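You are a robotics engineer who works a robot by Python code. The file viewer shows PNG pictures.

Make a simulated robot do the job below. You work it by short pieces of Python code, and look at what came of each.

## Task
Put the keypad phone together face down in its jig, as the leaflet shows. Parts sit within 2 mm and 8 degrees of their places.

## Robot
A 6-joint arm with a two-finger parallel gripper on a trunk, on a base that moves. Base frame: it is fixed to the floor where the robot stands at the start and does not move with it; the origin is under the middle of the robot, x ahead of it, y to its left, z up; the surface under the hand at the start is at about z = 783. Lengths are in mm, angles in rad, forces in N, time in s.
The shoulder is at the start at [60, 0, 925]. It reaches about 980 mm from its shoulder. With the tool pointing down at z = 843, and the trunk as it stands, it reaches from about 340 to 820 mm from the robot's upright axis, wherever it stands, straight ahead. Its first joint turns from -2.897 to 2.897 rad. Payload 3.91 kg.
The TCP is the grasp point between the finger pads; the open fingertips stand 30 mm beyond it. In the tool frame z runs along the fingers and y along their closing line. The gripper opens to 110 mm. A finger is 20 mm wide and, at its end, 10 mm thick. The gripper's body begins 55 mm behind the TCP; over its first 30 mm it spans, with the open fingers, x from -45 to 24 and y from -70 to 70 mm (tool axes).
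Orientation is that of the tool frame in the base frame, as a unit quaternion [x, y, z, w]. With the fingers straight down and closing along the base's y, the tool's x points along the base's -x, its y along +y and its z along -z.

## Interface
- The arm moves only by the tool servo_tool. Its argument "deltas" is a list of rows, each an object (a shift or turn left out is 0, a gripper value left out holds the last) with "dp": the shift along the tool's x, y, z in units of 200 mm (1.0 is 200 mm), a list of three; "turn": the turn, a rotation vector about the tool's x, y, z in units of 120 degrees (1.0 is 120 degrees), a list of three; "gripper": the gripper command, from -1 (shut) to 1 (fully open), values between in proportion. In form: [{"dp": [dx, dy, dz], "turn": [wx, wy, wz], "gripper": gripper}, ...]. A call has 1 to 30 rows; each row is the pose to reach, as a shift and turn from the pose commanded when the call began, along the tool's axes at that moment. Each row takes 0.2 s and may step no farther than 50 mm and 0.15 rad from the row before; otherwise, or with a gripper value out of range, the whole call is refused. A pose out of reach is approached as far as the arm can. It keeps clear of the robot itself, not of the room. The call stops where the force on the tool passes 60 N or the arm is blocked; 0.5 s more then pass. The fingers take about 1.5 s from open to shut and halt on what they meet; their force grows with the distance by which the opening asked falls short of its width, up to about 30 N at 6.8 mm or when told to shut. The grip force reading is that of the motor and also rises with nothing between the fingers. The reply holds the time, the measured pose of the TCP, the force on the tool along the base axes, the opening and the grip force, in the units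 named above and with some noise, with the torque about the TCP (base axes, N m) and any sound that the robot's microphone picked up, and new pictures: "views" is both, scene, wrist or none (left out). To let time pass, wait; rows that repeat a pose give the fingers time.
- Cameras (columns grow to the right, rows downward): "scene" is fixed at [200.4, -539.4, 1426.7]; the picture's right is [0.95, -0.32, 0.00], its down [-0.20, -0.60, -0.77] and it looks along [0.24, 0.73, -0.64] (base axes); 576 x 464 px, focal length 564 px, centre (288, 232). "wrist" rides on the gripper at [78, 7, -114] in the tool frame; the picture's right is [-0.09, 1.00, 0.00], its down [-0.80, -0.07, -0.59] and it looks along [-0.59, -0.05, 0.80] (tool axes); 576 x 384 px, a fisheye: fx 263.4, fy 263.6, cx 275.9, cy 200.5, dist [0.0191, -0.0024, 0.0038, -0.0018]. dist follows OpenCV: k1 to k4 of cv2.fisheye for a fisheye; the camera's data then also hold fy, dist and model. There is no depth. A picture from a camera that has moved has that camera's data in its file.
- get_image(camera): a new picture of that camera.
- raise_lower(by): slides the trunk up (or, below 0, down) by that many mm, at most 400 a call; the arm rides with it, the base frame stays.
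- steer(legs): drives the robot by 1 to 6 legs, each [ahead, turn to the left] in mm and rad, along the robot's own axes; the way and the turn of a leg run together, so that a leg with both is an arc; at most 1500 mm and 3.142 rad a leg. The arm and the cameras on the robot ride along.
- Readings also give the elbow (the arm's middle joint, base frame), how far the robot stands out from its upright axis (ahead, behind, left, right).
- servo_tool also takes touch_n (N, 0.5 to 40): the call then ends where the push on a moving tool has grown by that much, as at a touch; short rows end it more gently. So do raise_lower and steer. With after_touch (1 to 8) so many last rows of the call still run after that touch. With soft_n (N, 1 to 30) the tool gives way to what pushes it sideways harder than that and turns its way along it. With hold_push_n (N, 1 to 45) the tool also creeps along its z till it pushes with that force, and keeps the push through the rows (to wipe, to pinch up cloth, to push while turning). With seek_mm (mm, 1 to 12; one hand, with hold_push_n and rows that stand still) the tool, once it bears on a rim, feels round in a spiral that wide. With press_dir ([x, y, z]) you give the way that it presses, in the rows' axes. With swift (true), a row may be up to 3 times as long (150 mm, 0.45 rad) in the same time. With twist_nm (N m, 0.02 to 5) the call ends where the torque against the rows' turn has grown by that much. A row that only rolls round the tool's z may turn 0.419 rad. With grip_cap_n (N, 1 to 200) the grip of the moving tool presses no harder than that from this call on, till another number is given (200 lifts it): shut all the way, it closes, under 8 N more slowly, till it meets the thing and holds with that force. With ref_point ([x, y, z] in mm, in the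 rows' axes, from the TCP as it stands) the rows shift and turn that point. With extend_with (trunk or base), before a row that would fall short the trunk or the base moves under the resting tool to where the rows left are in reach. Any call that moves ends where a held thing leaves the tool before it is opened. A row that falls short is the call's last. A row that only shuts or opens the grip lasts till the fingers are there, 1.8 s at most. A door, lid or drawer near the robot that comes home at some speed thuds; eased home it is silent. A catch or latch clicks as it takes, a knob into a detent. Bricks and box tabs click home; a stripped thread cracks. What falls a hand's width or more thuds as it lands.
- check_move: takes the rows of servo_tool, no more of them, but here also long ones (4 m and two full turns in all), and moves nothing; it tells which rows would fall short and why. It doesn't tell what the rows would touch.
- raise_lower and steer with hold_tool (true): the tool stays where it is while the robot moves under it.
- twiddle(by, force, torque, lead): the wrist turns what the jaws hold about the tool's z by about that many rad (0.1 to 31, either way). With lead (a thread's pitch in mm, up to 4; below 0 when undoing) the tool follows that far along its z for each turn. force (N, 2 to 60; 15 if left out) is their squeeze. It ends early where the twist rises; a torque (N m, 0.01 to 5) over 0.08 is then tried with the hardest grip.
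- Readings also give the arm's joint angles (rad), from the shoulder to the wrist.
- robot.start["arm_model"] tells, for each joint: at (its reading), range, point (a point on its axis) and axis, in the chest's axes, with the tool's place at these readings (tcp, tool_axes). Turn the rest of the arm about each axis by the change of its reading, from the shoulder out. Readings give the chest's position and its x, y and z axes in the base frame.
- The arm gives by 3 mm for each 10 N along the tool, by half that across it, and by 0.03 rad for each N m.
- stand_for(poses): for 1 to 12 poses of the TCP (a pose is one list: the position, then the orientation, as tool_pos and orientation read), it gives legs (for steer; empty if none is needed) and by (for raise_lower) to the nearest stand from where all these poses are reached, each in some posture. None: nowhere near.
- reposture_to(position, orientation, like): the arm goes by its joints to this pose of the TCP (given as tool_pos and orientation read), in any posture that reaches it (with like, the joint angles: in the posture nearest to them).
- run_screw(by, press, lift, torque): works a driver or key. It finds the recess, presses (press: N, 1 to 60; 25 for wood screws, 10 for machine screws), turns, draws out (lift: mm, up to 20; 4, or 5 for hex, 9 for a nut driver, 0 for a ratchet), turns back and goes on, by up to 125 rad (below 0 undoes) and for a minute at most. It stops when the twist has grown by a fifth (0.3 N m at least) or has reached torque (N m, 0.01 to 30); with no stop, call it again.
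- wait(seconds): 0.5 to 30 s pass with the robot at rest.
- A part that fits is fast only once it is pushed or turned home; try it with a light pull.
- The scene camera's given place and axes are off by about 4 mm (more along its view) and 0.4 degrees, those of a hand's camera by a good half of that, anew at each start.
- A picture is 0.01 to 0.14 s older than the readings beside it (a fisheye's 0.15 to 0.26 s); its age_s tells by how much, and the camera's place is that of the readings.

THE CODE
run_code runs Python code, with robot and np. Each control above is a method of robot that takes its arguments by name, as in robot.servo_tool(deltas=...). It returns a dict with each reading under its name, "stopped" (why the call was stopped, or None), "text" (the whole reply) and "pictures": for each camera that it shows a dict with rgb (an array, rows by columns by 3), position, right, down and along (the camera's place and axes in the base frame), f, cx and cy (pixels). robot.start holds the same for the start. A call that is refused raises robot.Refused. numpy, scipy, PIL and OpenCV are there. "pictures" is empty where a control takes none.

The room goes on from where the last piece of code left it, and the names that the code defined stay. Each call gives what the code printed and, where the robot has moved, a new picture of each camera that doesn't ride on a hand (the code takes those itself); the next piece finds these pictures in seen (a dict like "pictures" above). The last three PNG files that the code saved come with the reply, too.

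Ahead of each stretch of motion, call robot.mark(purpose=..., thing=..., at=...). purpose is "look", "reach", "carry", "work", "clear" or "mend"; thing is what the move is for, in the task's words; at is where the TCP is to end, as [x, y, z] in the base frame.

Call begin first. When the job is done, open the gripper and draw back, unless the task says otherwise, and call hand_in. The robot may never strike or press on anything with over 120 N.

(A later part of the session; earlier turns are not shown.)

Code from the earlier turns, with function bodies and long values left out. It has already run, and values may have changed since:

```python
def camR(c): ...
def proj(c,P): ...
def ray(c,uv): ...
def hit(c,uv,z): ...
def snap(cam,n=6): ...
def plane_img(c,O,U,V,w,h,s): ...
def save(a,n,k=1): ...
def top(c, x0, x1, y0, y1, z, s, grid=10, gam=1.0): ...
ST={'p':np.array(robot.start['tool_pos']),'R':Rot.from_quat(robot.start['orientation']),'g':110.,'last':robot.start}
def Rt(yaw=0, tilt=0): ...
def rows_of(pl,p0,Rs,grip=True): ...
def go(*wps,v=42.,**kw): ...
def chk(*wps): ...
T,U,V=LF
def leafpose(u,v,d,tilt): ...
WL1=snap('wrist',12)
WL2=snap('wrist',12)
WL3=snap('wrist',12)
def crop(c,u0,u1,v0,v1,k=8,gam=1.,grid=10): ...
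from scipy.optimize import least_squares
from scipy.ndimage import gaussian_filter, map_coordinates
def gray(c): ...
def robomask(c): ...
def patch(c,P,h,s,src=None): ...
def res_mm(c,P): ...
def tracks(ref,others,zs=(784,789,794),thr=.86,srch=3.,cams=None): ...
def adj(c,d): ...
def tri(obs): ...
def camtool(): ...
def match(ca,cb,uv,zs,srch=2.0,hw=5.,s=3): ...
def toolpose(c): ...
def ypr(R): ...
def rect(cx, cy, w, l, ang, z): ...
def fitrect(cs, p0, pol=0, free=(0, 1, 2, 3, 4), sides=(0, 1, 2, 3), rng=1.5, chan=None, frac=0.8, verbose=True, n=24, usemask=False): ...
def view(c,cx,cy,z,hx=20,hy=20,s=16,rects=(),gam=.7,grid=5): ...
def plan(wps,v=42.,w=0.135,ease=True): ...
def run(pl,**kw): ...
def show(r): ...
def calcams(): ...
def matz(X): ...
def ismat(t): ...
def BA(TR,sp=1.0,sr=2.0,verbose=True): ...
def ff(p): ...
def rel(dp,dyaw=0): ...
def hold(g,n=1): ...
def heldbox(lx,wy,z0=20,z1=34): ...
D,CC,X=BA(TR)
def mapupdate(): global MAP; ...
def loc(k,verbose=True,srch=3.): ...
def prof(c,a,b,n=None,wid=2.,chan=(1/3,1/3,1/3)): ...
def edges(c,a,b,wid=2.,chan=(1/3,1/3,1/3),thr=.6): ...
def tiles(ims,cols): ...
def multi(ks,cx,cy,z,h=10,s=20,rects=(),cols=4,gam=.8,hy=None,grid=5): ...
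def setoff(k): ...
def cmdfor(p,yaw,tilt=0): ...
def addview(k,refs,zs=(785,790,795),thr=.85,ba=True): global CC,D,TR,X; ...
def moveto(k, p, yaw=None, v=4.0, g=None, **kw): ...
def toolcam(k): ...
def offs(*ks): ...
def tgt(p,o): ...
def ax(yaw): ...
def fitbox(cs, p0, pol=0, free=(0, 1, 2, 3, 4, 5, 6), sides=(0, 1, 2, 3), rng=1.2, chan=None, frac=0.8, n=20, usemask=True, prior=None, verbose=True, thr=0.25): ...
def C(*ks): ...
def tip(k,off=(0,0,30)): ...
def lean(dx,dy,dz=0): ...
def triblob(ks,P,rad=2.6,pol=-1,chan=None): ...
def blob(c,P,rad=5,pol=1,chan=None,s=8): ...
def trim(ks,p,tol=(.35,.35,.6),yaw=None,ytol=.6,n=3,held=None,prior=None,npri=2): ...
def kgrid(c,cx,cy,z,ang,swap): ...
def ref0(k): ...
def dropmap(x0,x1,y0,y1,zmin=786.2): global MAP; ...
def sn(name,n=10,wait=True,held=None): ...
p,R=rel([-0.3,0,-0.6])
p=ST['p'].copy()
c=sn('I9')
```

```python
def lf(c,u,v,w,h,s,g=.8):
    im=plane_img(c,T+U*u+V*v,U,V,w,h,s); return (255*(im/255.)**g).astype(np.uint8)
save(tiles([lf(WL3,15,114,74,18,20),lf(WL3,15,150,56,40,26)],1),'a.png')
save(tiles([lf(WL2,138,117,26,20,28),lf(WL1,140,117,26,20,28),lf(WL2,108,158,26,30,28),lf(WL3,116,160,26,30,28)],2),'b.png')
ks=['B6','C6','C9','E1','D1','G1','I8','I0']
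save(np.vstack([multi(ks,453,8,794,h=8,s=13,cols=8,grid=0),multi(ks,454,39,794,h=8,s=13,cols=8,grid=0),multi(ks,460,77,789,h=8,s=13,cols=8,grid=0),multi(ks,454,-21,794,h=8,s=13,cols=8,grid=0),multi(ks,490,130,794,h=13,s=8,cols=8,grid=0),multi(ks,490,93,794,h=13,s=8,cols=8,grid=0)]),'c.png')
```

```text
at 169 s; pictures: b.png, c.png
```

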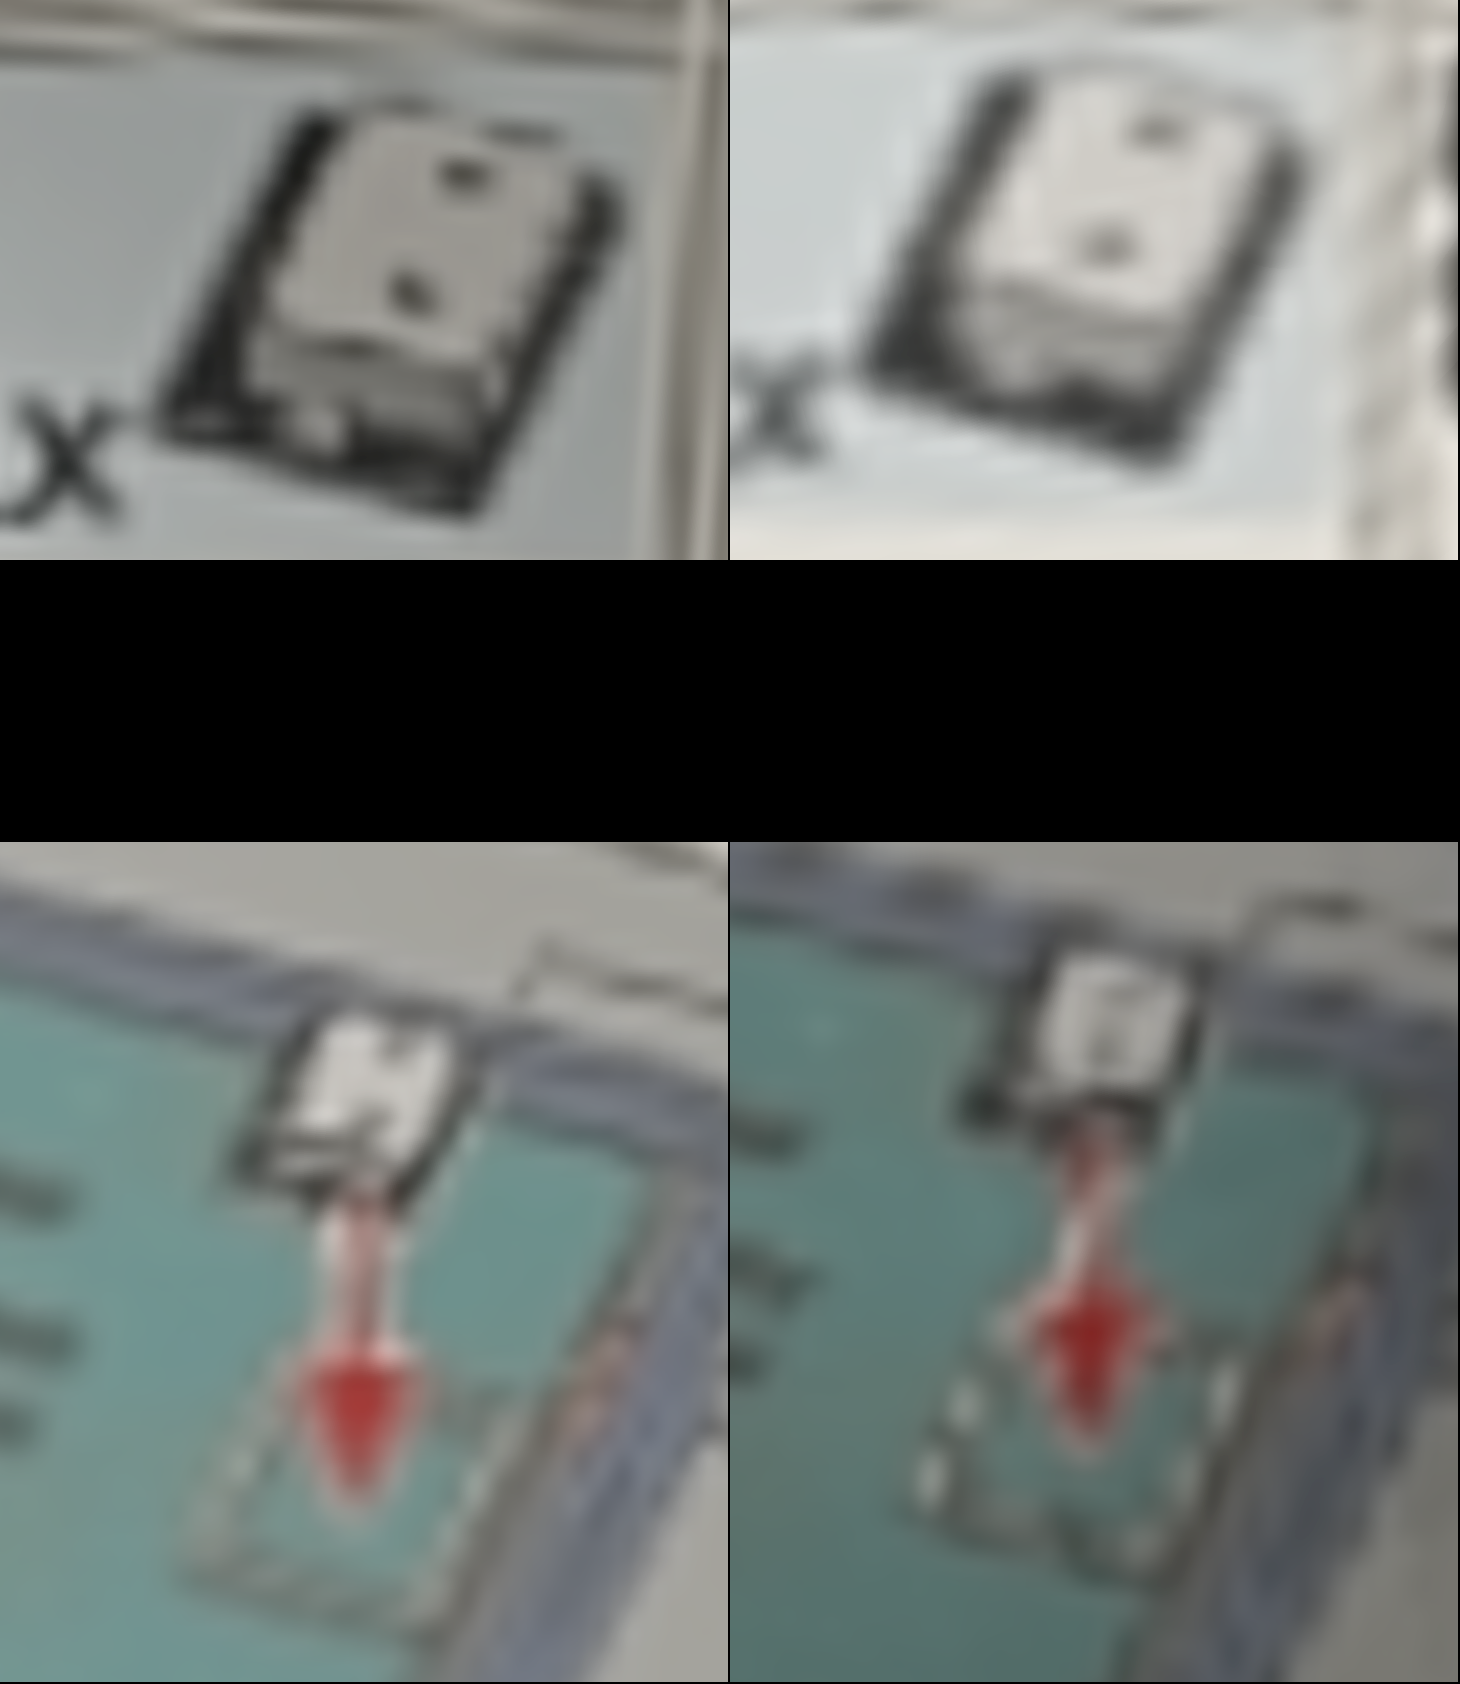

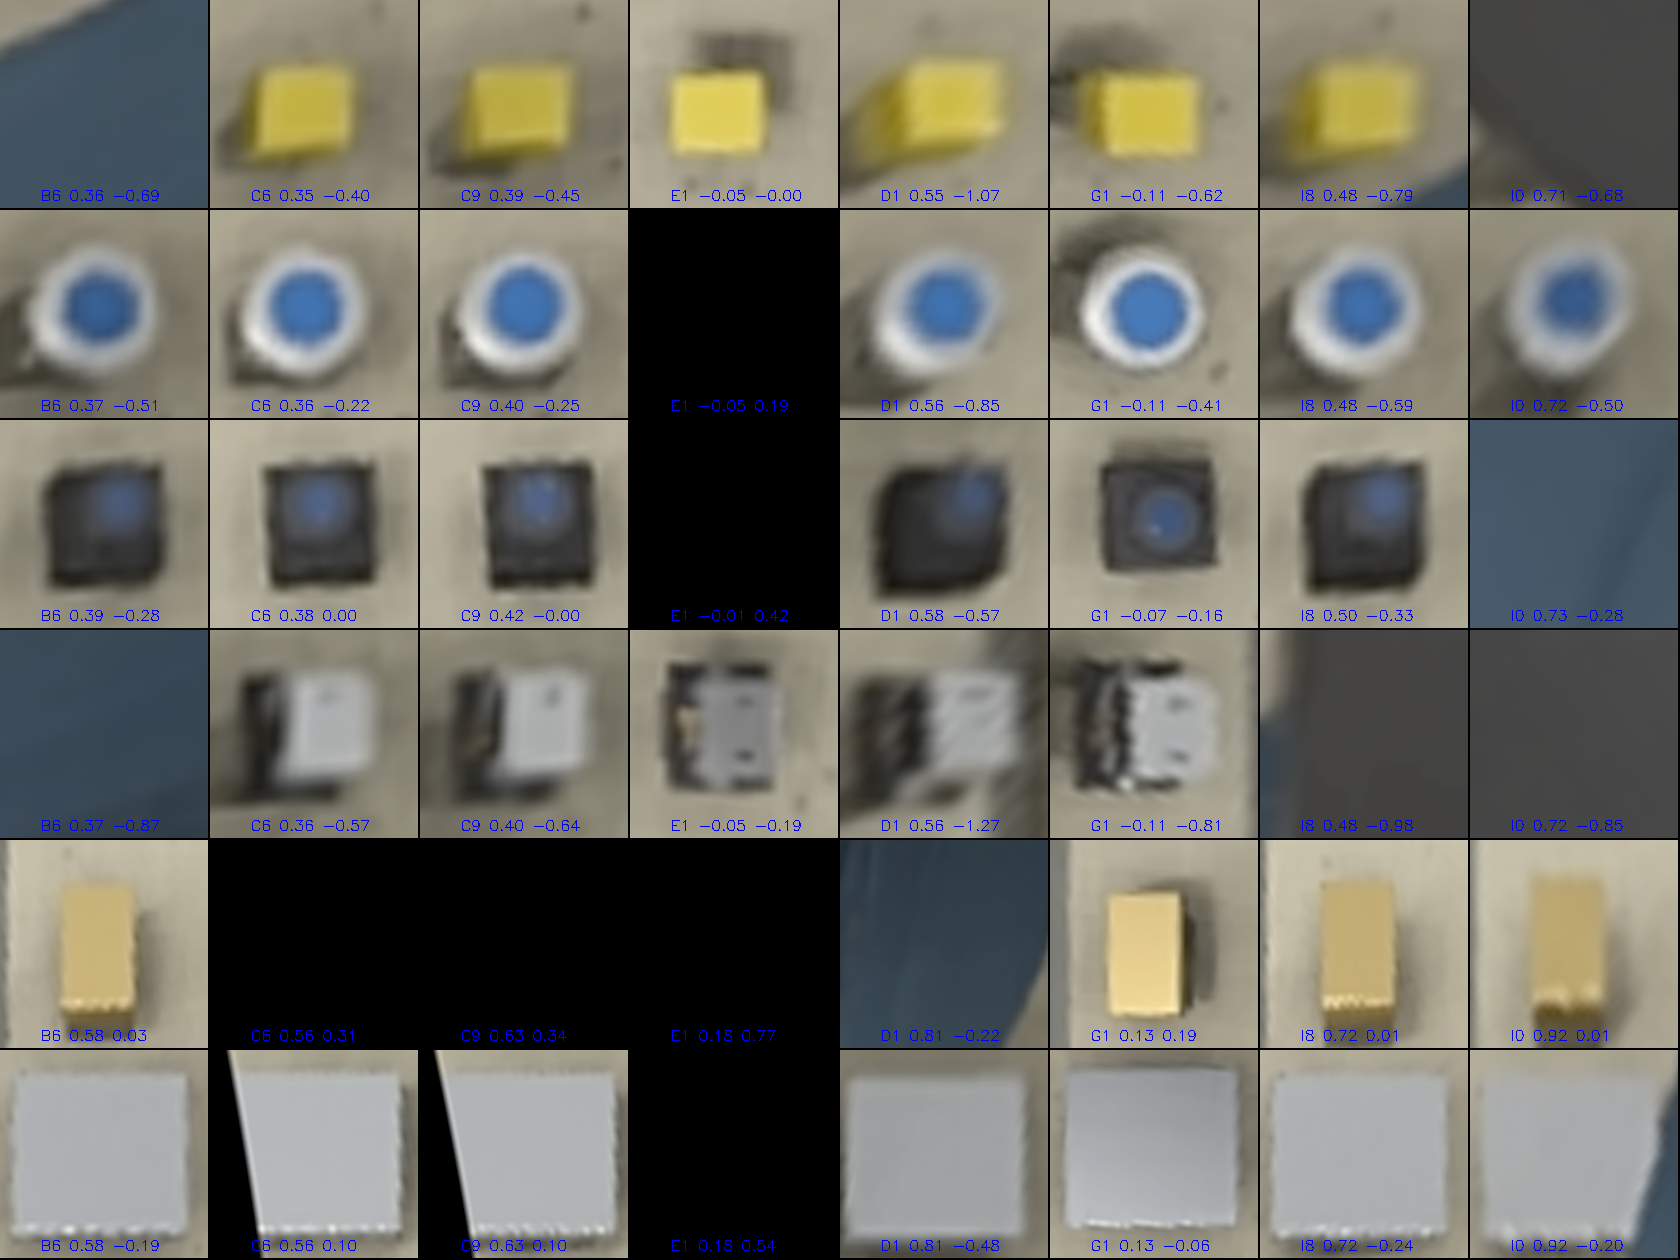

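View /workdir/runs/start0/a.png

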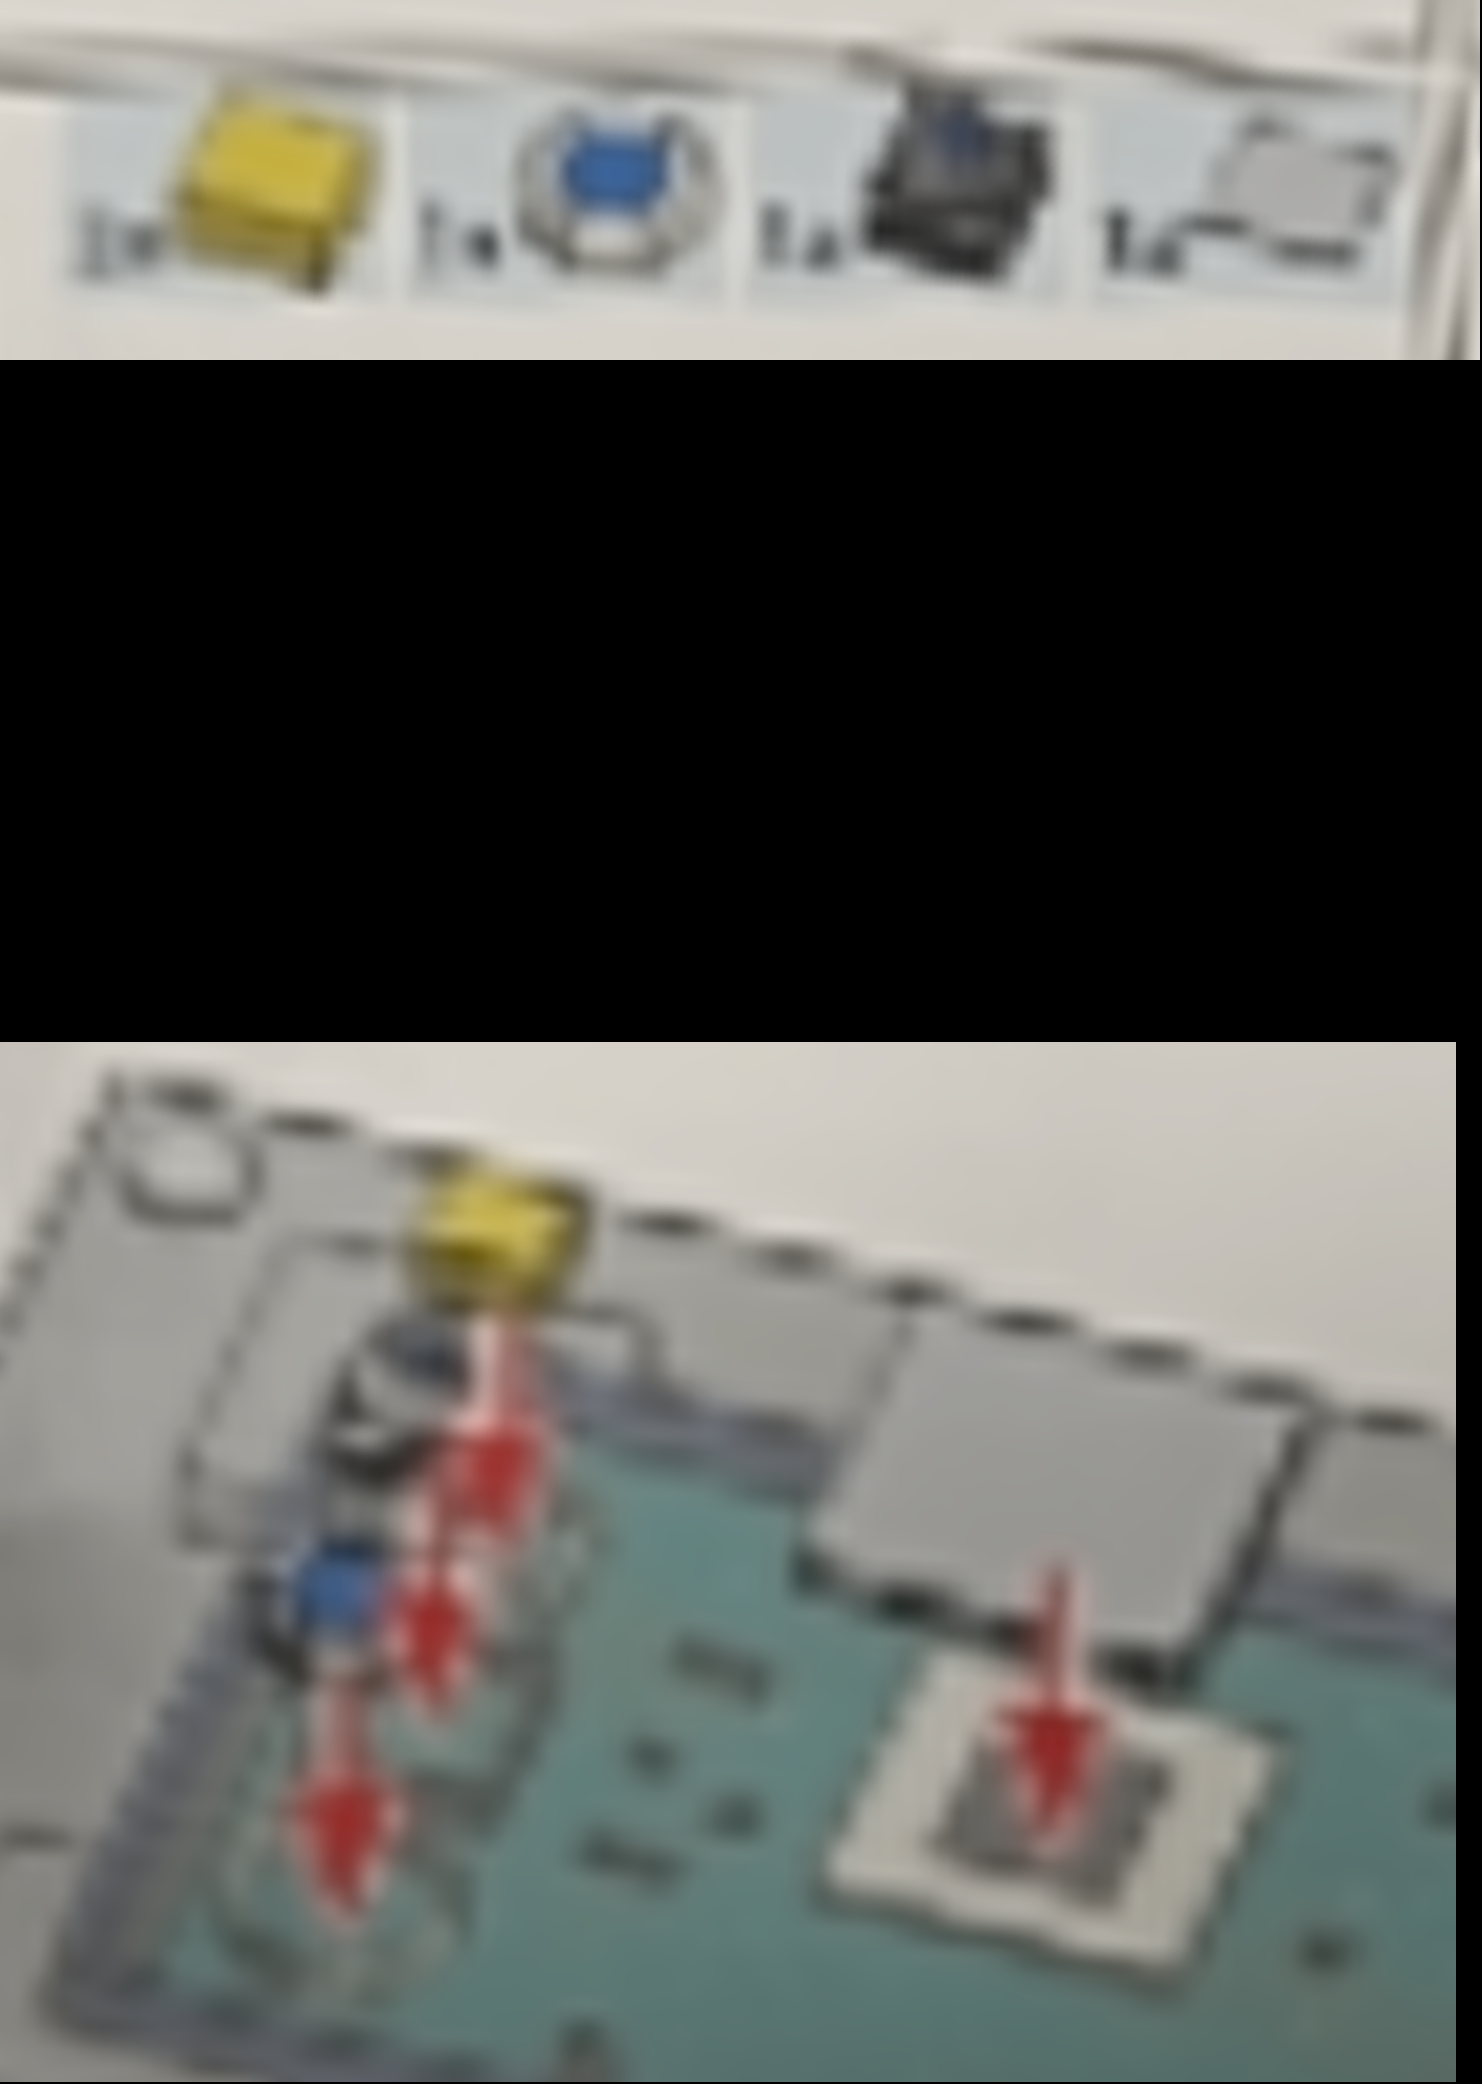

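```python
def addpts(k,refs,zs,box=None,thr=.86,minang=.2):
    n=0
    for t in tracks(k,refs,zs=zs,thr=thr,cams=CC):
        x=tri([(CC[j],t[j]) for j in t]); e=max(np.linalg.norm(proj(CC[j],x)-t[j]) for j in t)
        ds=np.array([ray(CC[j],t[j]) for j in t]); ang=np.arccos(np.clip((ds@ds.T).min(),-1,1))
        if box and not(box[0]<x[0]<box[1] and box[2]<x[1]<box[3]): continue
        if e<.35 and ang>minang and min(zs)-2<x[2]<max(zs)+2: MAP.append((k,proj(CC[k],x),x)); n+=1
    print('added',n)
robot.mark(purpose='reach',thing='yellow part',at=[452.7,8.9,822])
go((ST['p']+[0,0,8],None,0,8),([395,36,846],Rt(-55),16),grip_cap_n=200)
c=sn('J0'); loc('J0')
o=np.array([0.9,-0.3,2.5])
go(([446,12,843],Rt(-6),16),(tgt([452.7,8.9,833],o),Rt(0),16,10))
c=sn('J1'); loc('J1')
ye=fitbox(C('J1','E1','C6','C9','G1','I8','D1'),(452.7,8.9,6,7,0,796,4),pol=1,chan=(.5,.5,-1),frac=.5,n=6,prior=[9,9,9,9,9,9,9])
addpts('J0',['I9','J1'],(802,803),(350,400,-3,108))
save(np.vstack([view(CC[k],375,53,803,28,60,13) for k in('J0','J1')]),'a.png')
save(multi(['J1','E1','C9','S1'],453,9,796,h=8,s=22,rects=[ye[:6]],grid=2),'b.png')
```

```text
t 170.3 pos [395.9, 35.1, 844.1] ypr [-55.03, -0.1, 0.31] cmd [395.  36. 846.] F [0.1, -0.2, 0.1] T [-0.01, -0.01, 0.01] gap 16.1 gf 0.0
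  mean F [0.31, -0.25, -0.14] pos [396.2, 35.1, 843.8] gap 16.1 gf 0.0 []
J0 n 83 med 0.26 d [ 0.4 -0.7 -0.3 -0.4  0.2 -0.4] TRUE [395.23  35.48 847.7 ] [-55.14   0.01   0.13] read [396.2  35.1 843.8] cmd [395.  36. 846.]
t 172.9 pos [452.8, 9.5, 829.7] ypr [0.11, 0.11, -0.11] cmd [451.8   9.2 830.5] F [-0.2, -0.5, -0.1] T [-0.01, -0.01, -0.01] gap 16.1 gf 0.0
  mean F [0.13, 0.27, -0.21] pos [452.8, 9.6, 830.0] gap 16.1 gf 0.2 []
J1 n 78 med 0.27 d [ 0.3 -0.3  0.3 -1.8  0.2 -2.7] TRUE [452.32   8.87 832.14] [ 0.03  0.01 -0.13] read [452.8   9.6 830. ] cmd [451.8   9.2 830.5]
box [452.29, 9.19, 5.71, 6.88, 0.84, 795.53, 2.6] {(0, 0): (6, 0.09), (0, 1): (6, 0.31), (0, 2): (6, -0.01), (0, 3): (6, -0.1), (1, 0): (6, 0.04), (1, 1): (6, -0.0), (1, 2): (6, -0.01), (1, 3): (6, 0.09), (2, 0): (6, -0.3), (2, 1): (6, -0.05), (2, 2): (6, -0.1), (2, 3): (6, -0.01), (3, 0): (6, -0.49), (3, 1): (6, -0.29), (3, 2): (6, 0.4), (3, 3): (6, -0.01), (4, 0): (6, 0.06), (4, 1): (6, 0.0), (4, 2): (6, -0.05), (4, 3): (6, -0.11), (6, 0): (6, 0.38), (6, 1): (6, -0.29), (6, 2): (6, 0.01), (6, 3): (6, 0.1)}
added 15
at 173 s; pictures: scene, a.png, b.png
```

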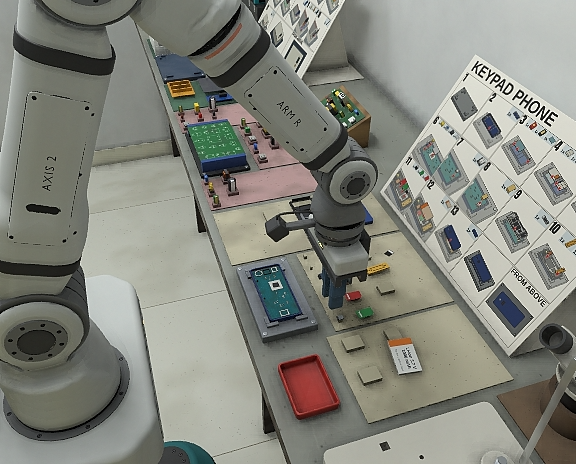

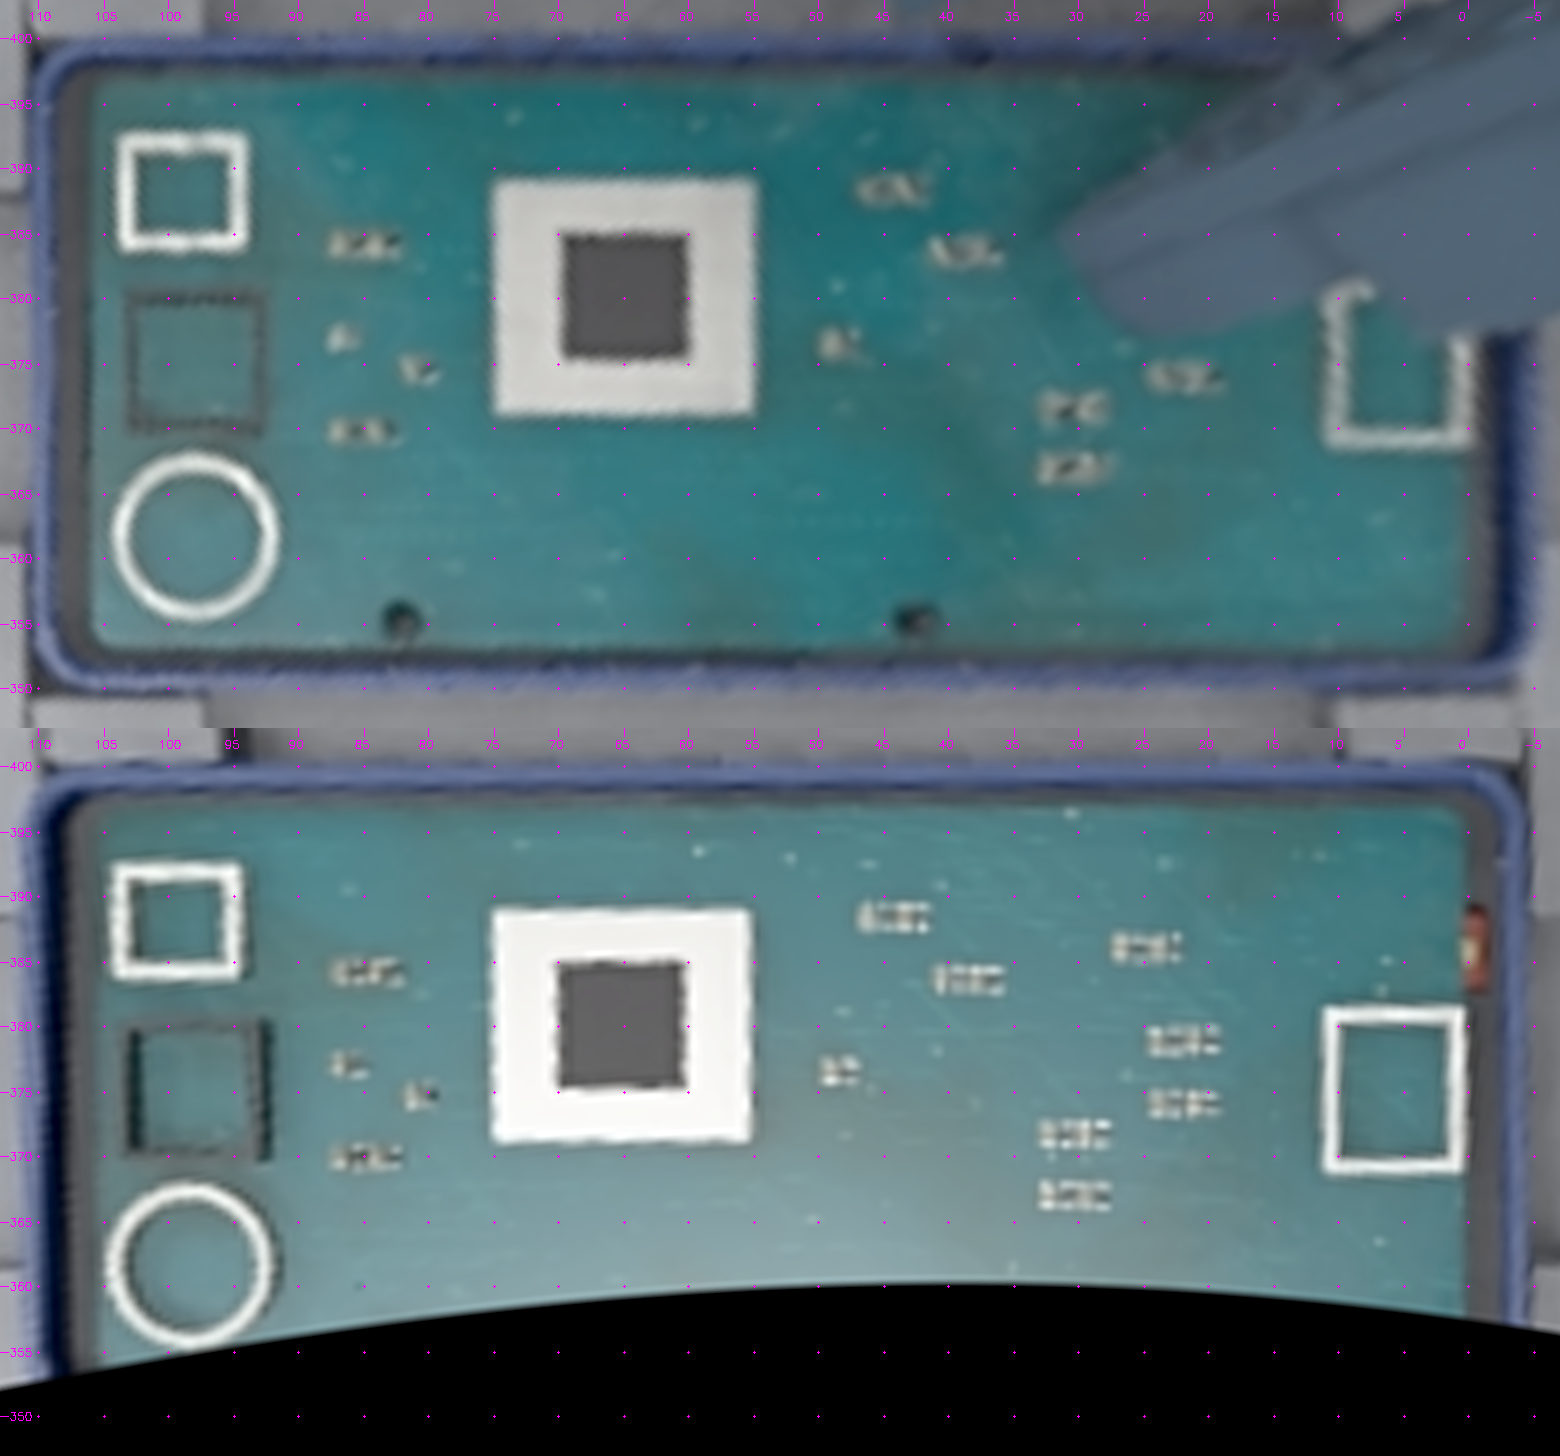

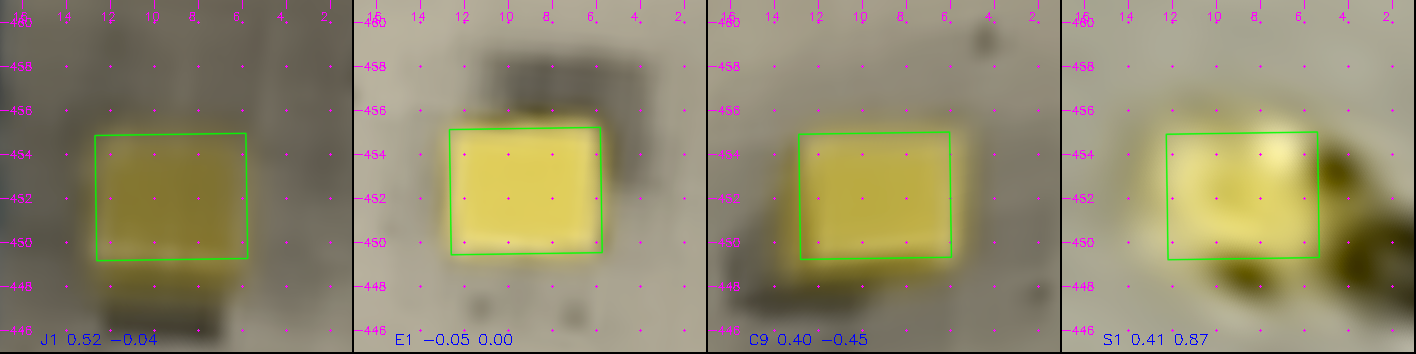

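```python
def pick(tag,hov,p,yaw=None,ztol=.5,tol=(1.5,1.0),cap=5,pri=(0.8,-0.3,2.4),v=5):
    o=(offs(hov)*2+np.array(pri))/3
    go((tgt(p,o),None if yaw is None else Rt(yaw),None,v))
    sn(tag+'a',6); loc(tag+'a')
    k=trim([hov,tag+'a'],p,tol=(*tol,ztol),n=2,prior=o,npri=1)
    r=run(hold(0),grip_cap_n=cap)
    sn(tag+'b'); return k,loc(tag+'b')
dropmap(446,459,2,16,789)
k,(pE,RE)=pick('J2','J1',[452.3,9.15,824.0])
save(view(toolcam('J2b'),0,0,795.9-pE[2],10,10,30,grid=2),'a.png')
```

```text
dropped 2
t 174.2 pos [453.2, 8.1, 821.1] ypr [-0.0, 0.11, -0.11] cmd [451.7   9.5 822.1] F [-0.6, 0.1, 0.5] T [0.02, -0.01, 0.02] gap 16.1 gf 0.1
  mean F [0.18, 0.16, -0.11] pos [453.2, 8.1, 821.1] gap 16.1 gf 0.0 []
J2a n 80 med 0.26 d [ 0.4 -0.2 -0.2 -1.3 -1.4 -2.3] TRUE [452.71   8.95 823.48] [ 0.01 -0.03 -0.14] read [453.2   8.1 821.1] cmd [451.69   9.47 822.1 ]
  mean F [0.25, 0.04, 0.03] pos [451.8, 8.4, 822.0] gap 16.1 gf 0.0 []
T25 n 82 med 0.26 d [ 0.1 -0.9  0.3 -2.2 -2.5 -0.4] TRUE [452.85   8.94 824.39] [ 0.02 -0.02 -0.14] read [451.8   8.4 822. ] cmd [451.69   9.47 822.66]
   moved [0.   0.   0.56] got [ 0.14 -0.01  0.92]
err [-0.55  0.21 -0.39] T25
t 177.4 pos [452.2, 8.5, 821.7] ypr [-0.0, 0.11, -0.11] cmd [451.7   9.5 822.7] F [-0.1, 0.4, -0.3] T [0.01, -0.01, 0.03] gap 6.1 gf 20.3
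   > mean force: [0.04, -0.15, 0.18]
  mean F [0.32, 0.29, -0.2] pos [452.2, 8.5, 821.7] gap 6.1 gf 20.3 []
J2b n 75 med 0.26 d [ 0.1 -0.9  0.3 -2.1 -2.4 -0.5] TRUE [453.24   9.04 824.14] [ 0.03  0.01 -0.15] read [452.2   8.5 821.7] cmd [451.69   9.47 822.66]
at 178 s; pictures: scene, a.png
```

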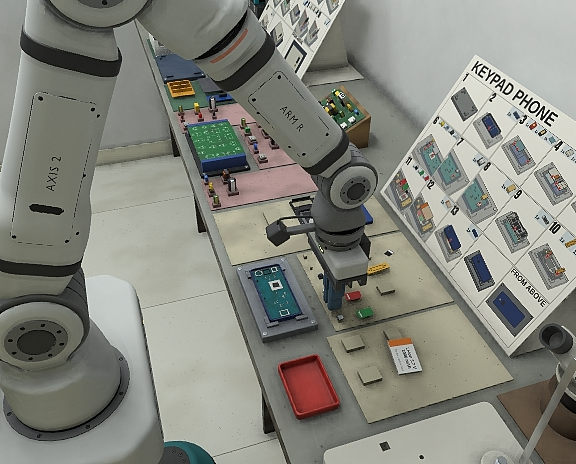

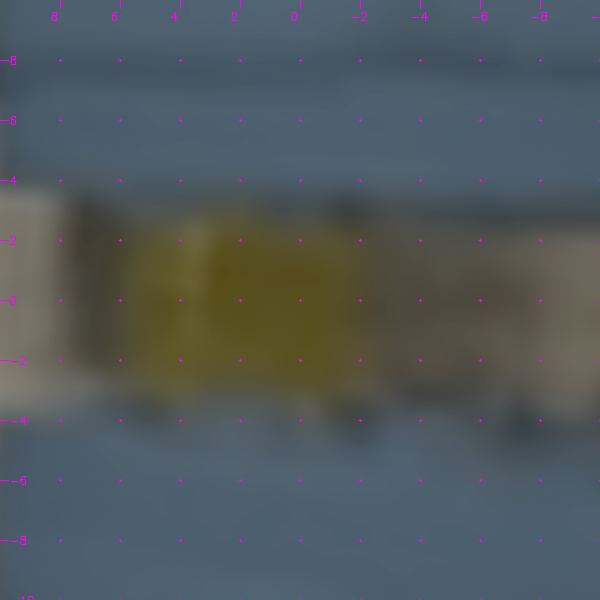

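```python
robot.mark(purpose='carry',thing='yellow part',at=[389,99,833])
O0=np.array([0.9,-0.4,2.3])
go((ST['p']+[0,0,14],None,None,14),([398,88,847],None),(tgt([389,99.05,838],O0),None,None,10))
c=sn('J3',held=(8,7)); loc('J3')
def pcbref(k,z=803.1):
    c=CC[k]; out=[]
    try: out.append(('ring',fitring(c,361.7,98.0,z).round(2).tolist()))
    except Exception as e: pass
    p=fitrect([c],(380.1,65,18.2,20.2,0,803.0),pol=1,free=(0,1,2,3),usemask=True,verbose=False,n=12); out.append(('base',p[:4].round(2).tolist())); print(k,out)
def fitring(c,cx,cy,z,r=5.75):
    img=c['rgb'].mean(2); pts=[]
    for a in np.radians(np.arange(0,360,10)):
        t=np.arange(r-1.5,r+1.5,.05); P=np.c_[cx+t*np.cos(a),cy+t*np.sin(a),0*t+z]; uv=proj(c,P)
        if not(1<uv[30,1]<382) or c['mask'][int(uv[30,1]),int(uv[30,0])]==0: continue
        v=gaussian_filter(map_coordinates(img,[uv[:,1],uv[:,0]],order=3),4); i=v.argmax()
        if 3<i<len(t)-4: pts.append(P[i,:2])
    pts=np.array(pts); return least_squares(lambda p:np.hypot(*(pts-p[:2]).T)-p[2],[cx,cy,r],loss='soft_l1',f_scale=.1).x
for k in('I9','J0','J1','J3'): pcbref(k)
for k in('I9','J0','J1'): fitrect([CC[k]],(388.15,99,8.8,10,0,803.1),pol=1,rng=.7,n=8,frac=.6)
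save(np.hstack([view(CC['J3'],378,92,803.1,26,22,16,grid=2),view(toolcam('J3'),0,0,795.9-pE[2],13,10,32,grid=2)]),'a.png')
```

```text
t 179.5 pos [389.1, 99.6, 833.4] ypr [-0.0, 0.11, -0.23] cmd [388.1  99.4 835.7] F [-0.5, 0.3, -0.1] T [-0.02, -0.02, 0.01] gap 6.1 gf 20.5
  mean F [-0.39, -0.1, 0.31] pos [389.2, 99.3, 833.5] gap 6.1 gf 20.6 []
J3 n 51 med 0.13 d [-0.2 -0.2 -0.5  3.7  0.8 -3. ] TRUE [389.28  99.32 837.23] [ 0.1   0.29 -0.06] read [389.2  99.3 833.5] cmd [388.1   99.45 835.7 ]
I9 [('ring', [361.49, 97.93, 5.78]), ('base', [380.07, 64.92, 17.81, 20.04])]
J0 [('ring', [361.64, 97.96, 5.77]), ('base', [380.11, 64.95, 17.88, 19.87])]
J1 [('ring', [361.62, 98.39, 5.75]), ('base', [380.1, 65.16, 17.67, 19.77])]
J3 [('ring', [361.86, 97.97, 5.74]), ('base', [380.24, 65.02, 18.01, 19.89])]
rect [388.17  98.92   8.94   9.88  -1.43 803.1 ] n [8, 8, 8, 8] res [0.01, 0.0, -0.0, 0.0] mad 0.01
rect [388.24  98.95   9.01   9.9    0.32 803.1 ] n [8, 8, 8, 8] res [-0.0, -0.01, 0.0, -0.0] mad 0.01
rect [388.1   99.36   8.8    9.92   0.04 803.1 ] n [8, 8, 8, 8] res [0.0, -0.0, 0.01, -0.0] mad 0.1
at 180 s; pictures: scene, a.png
```

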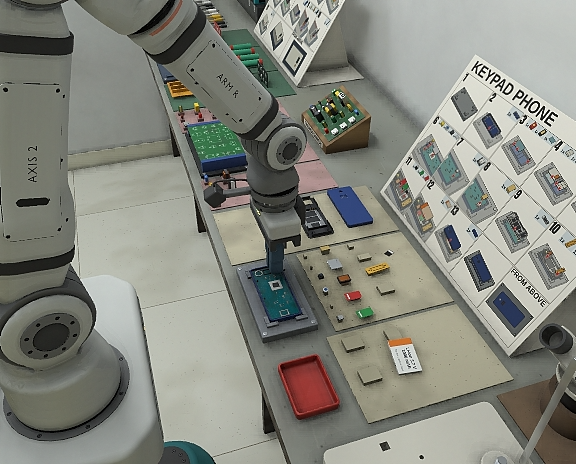

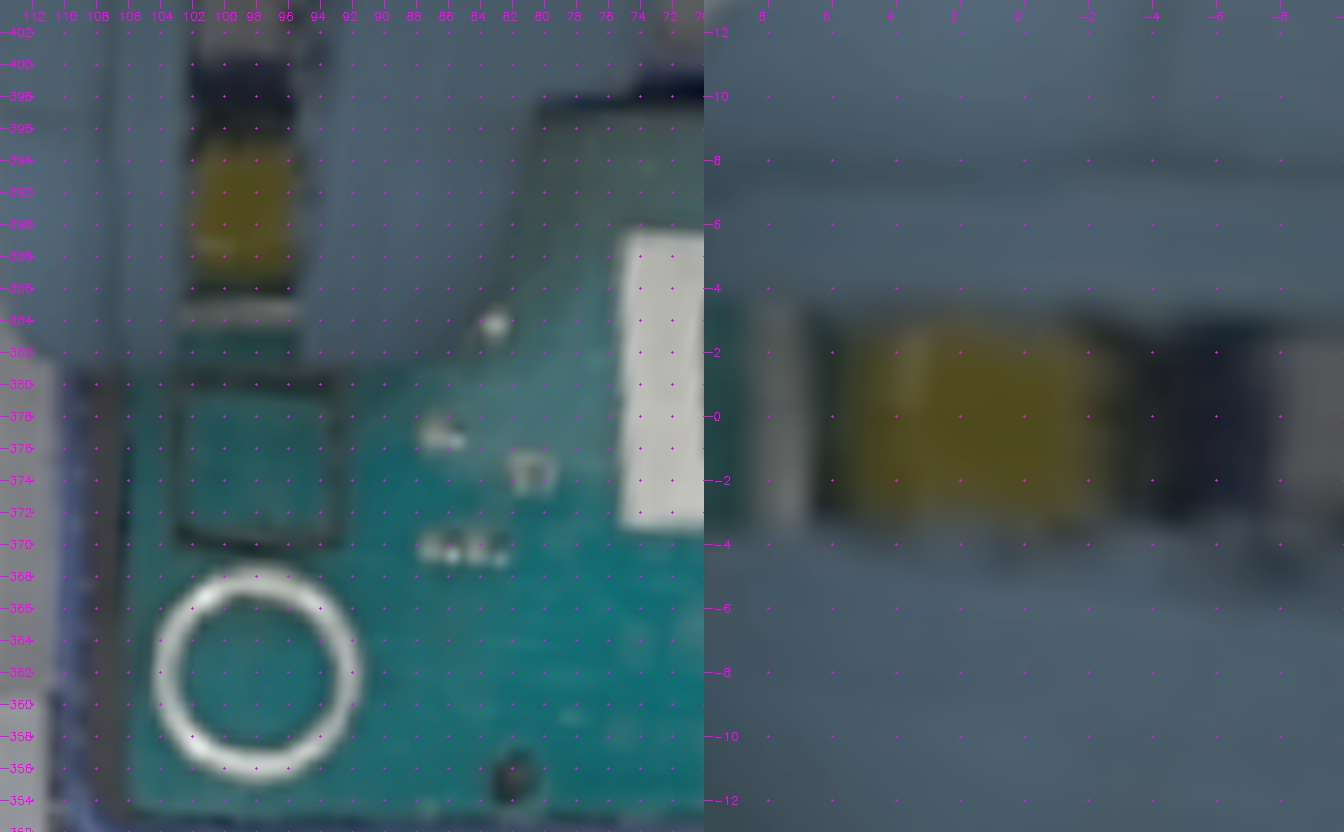

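```python
r=go((ST['p']+[0,0,-6],None,None,.6),touch_n=5)
c=sn('J4',held=(8,7)); loc('J4'); pcbref('J4')
save(np.hstack([view(CC['J4'],378,92,803.7,26,22,16,grid=2),view(toolcam('J4'),0,0,795.9-pE[2],13,10,32,grid=2)]),'a.png')
```

```text
t 182.3 pos [387.5, 98.6, 831.4] ypr [-0.0, 0.11, -0.11] cmd [388.1  99.4 831.4] F [-0.2, -0.6, 0.3] T [-0.01, -0.04, -0.05] gap 6.1 gf 20.9
   > stopped in row 9: the force on the tool changed by as much as was asked; the commanded pose now lies on the row's line, as far along as the tool got
  mean F [0.08, 0.07, 0.69] pos [387.5, 98.7, 831.4] gap 6.1 gf 20.5 []
J4 n 48 med 0.14 d [ 1.1 -0.6  0.8  3.5  0.5 -1.8] TRUE [389.1   98.98 834.43] [ 0.1   0.24 -0.06] read [387.5  98.7 831.4] cmd [388.1   99.45 831.4 ]
J4 [('ring', [361.85, 97.93, 5.73]), ('base', [380.26, 65.04, 18.02, 19.95])]
at 183 s; pictures: scene, a.png
```

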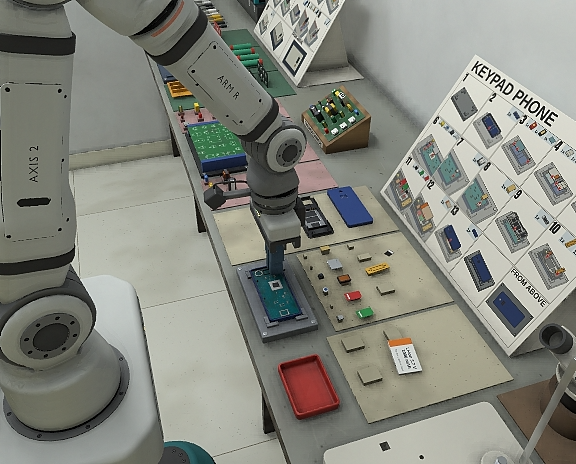

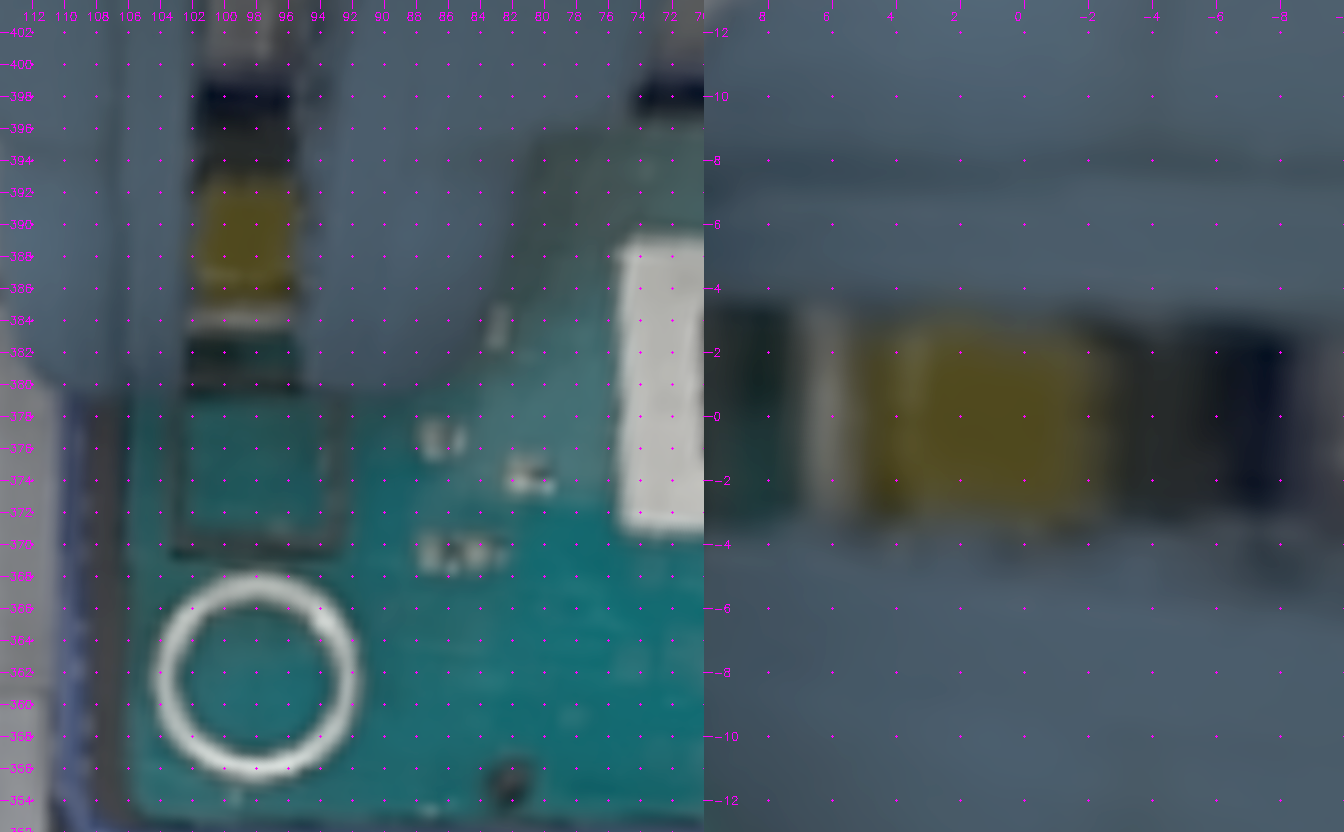

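```python
robot.mark(purpose='clear',thing='yellow part',at=[389,99,832])
run(hold(14))
c=sn('J5'); loc('J5')
yl=(.5,.5,-1)
for k in('J4','J5'): print(k,edges(CC[k],[382,99,805.5],[396,99,805.5],2,yl,.5),edges(CC[k],[382,99,805.5],[396,99,805.5],2,thr=.5))
save(np.hstack([view(CC[k],388,99,805.5,12,12,25,grid=2) for k in('J4','J5')]),'a.png')
```

```text
t 183.4 pos [387.5, 98.6, 831.4] ypr [-0.0, 0.11, -0.11] cmd [388.1  99.4 831.4] F [0.1, -0.2, 0.0] T [-0.04, -0.01, 0.01] gap 14.1 gf 0.0
   > mean force: [-0.08, -0.42, 0.75]
  mean F [0.06, 0.18, 0.72] pos [387.5, 98.7, 831.4] gap 14.1 gf 0.0 []
J5 n 47 med 0.13 d [ 1.1 -0.7  0.8  3.4  0.5 -1.8] TRUE [389.09  98.98 834.44] [ 0.1   0.22 -0.06] read [387.5  98.7 831.4] cmd [388.1   99.45 831.4 ]
J4 [(384.1, 1.2), (391.4, -1.4)] [(382.6, 4.3), (383.7, -3.1), (385.4, 1.3), (386.4, -0.9), (391.9, -1.2), (395.0, -0.5)]
J5 [(384.8, 2.1), (391.1, -2.5)] [(382.6, 7.1), (383.8, -6.1), (385.4, 3.4), (386.4, -1.2), (390.0, 0.6), (391.3, -3.8), (392.9, 0.7), (395.5, -1.2)]
at 184 s; pictures: scene, a.png
```

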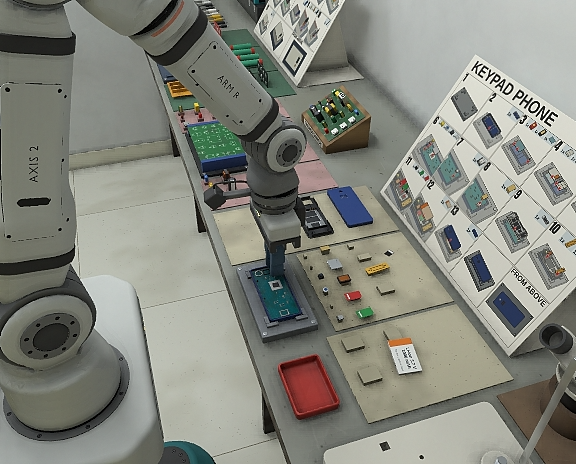

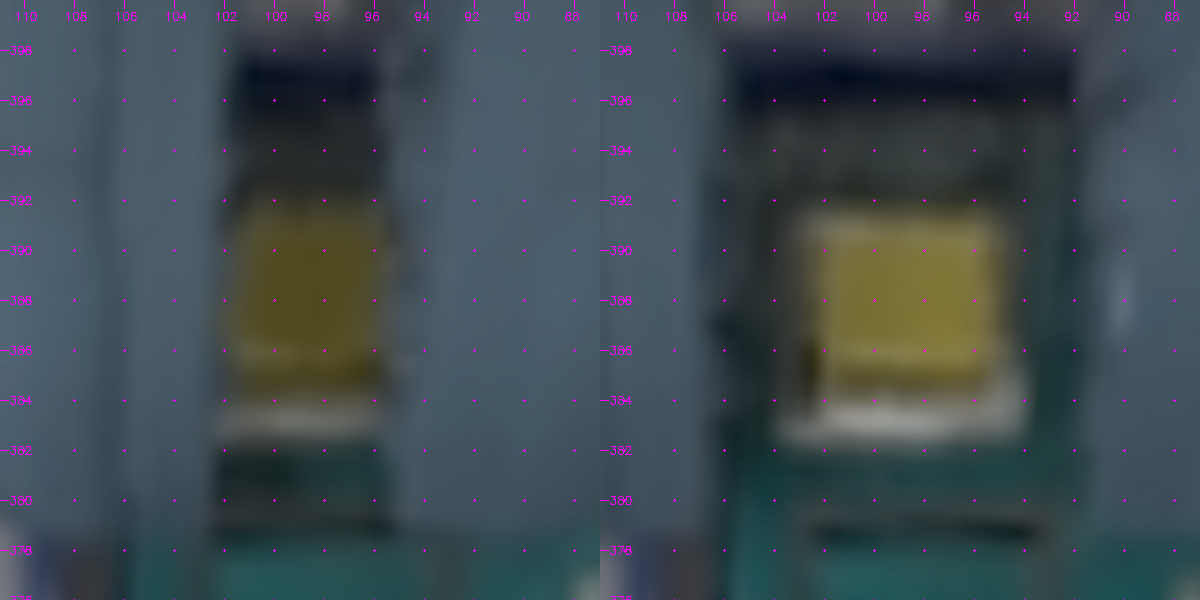

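```python
def press(dxy=(0,0),up=3.,down=7.,f=8,step=.7):
    p=ST['p']+[0,0,up]; g=ST['g']
    run([(p,ST['R'],g),(p+[*dxy,0],ST['R'],g),(p+[*dxy,0],ST['R'],0)],grip_cap_n=200)
    return go((ST['p']+[0,0,-down],None,None,step),touch_n=f)
robot.mark(purpose='work',thing='yellow part',at=[389,99,833])
r=press(up=3.5)
c=sn('J6'); loc('J6')
```

```text
t 184.9 pos [389.6, 99.7, 836.2] ypr [-0.0, 0.11, -0.11] cmd [388.1  99.4 834.9] F [0.2, -0.6, -0.2] T [-0.01, 0.04, 0.01] gap 0.1 gf 23.0
   > mean force: [-0.02, 0.17, 0.38]
t 187.1 pos [388.6, 99.7, 834.1] ypr [-0.0, 0.11, -0.11] cmd [388.1  99.4 834.1] F [-0.5, -0.4, 1.8] T [0.0, -0.01, -0.02] gap 0.1 gf 23.1
   > stopped in row 8: the force on the tool changed by as much as was asked; the commanded pose now lies on the row's line, as far along as the tool got
  mean F [-0.03, -0.09, 0.71] pos [388.5, 99.7, 834.1] gap 0.1 gf 23.5 []
J6 n 53 med 0.14 d [-0.1  0.2 -0.6  3.6 -0.1 -2.2] TRUE [389.24  98.66 836.13] [ 0.1   0.29 -0.04] read [388.5  99.7 834.1] cmd [388.1   99.45 834.1 ]
at 188 s; pictures: scene
```

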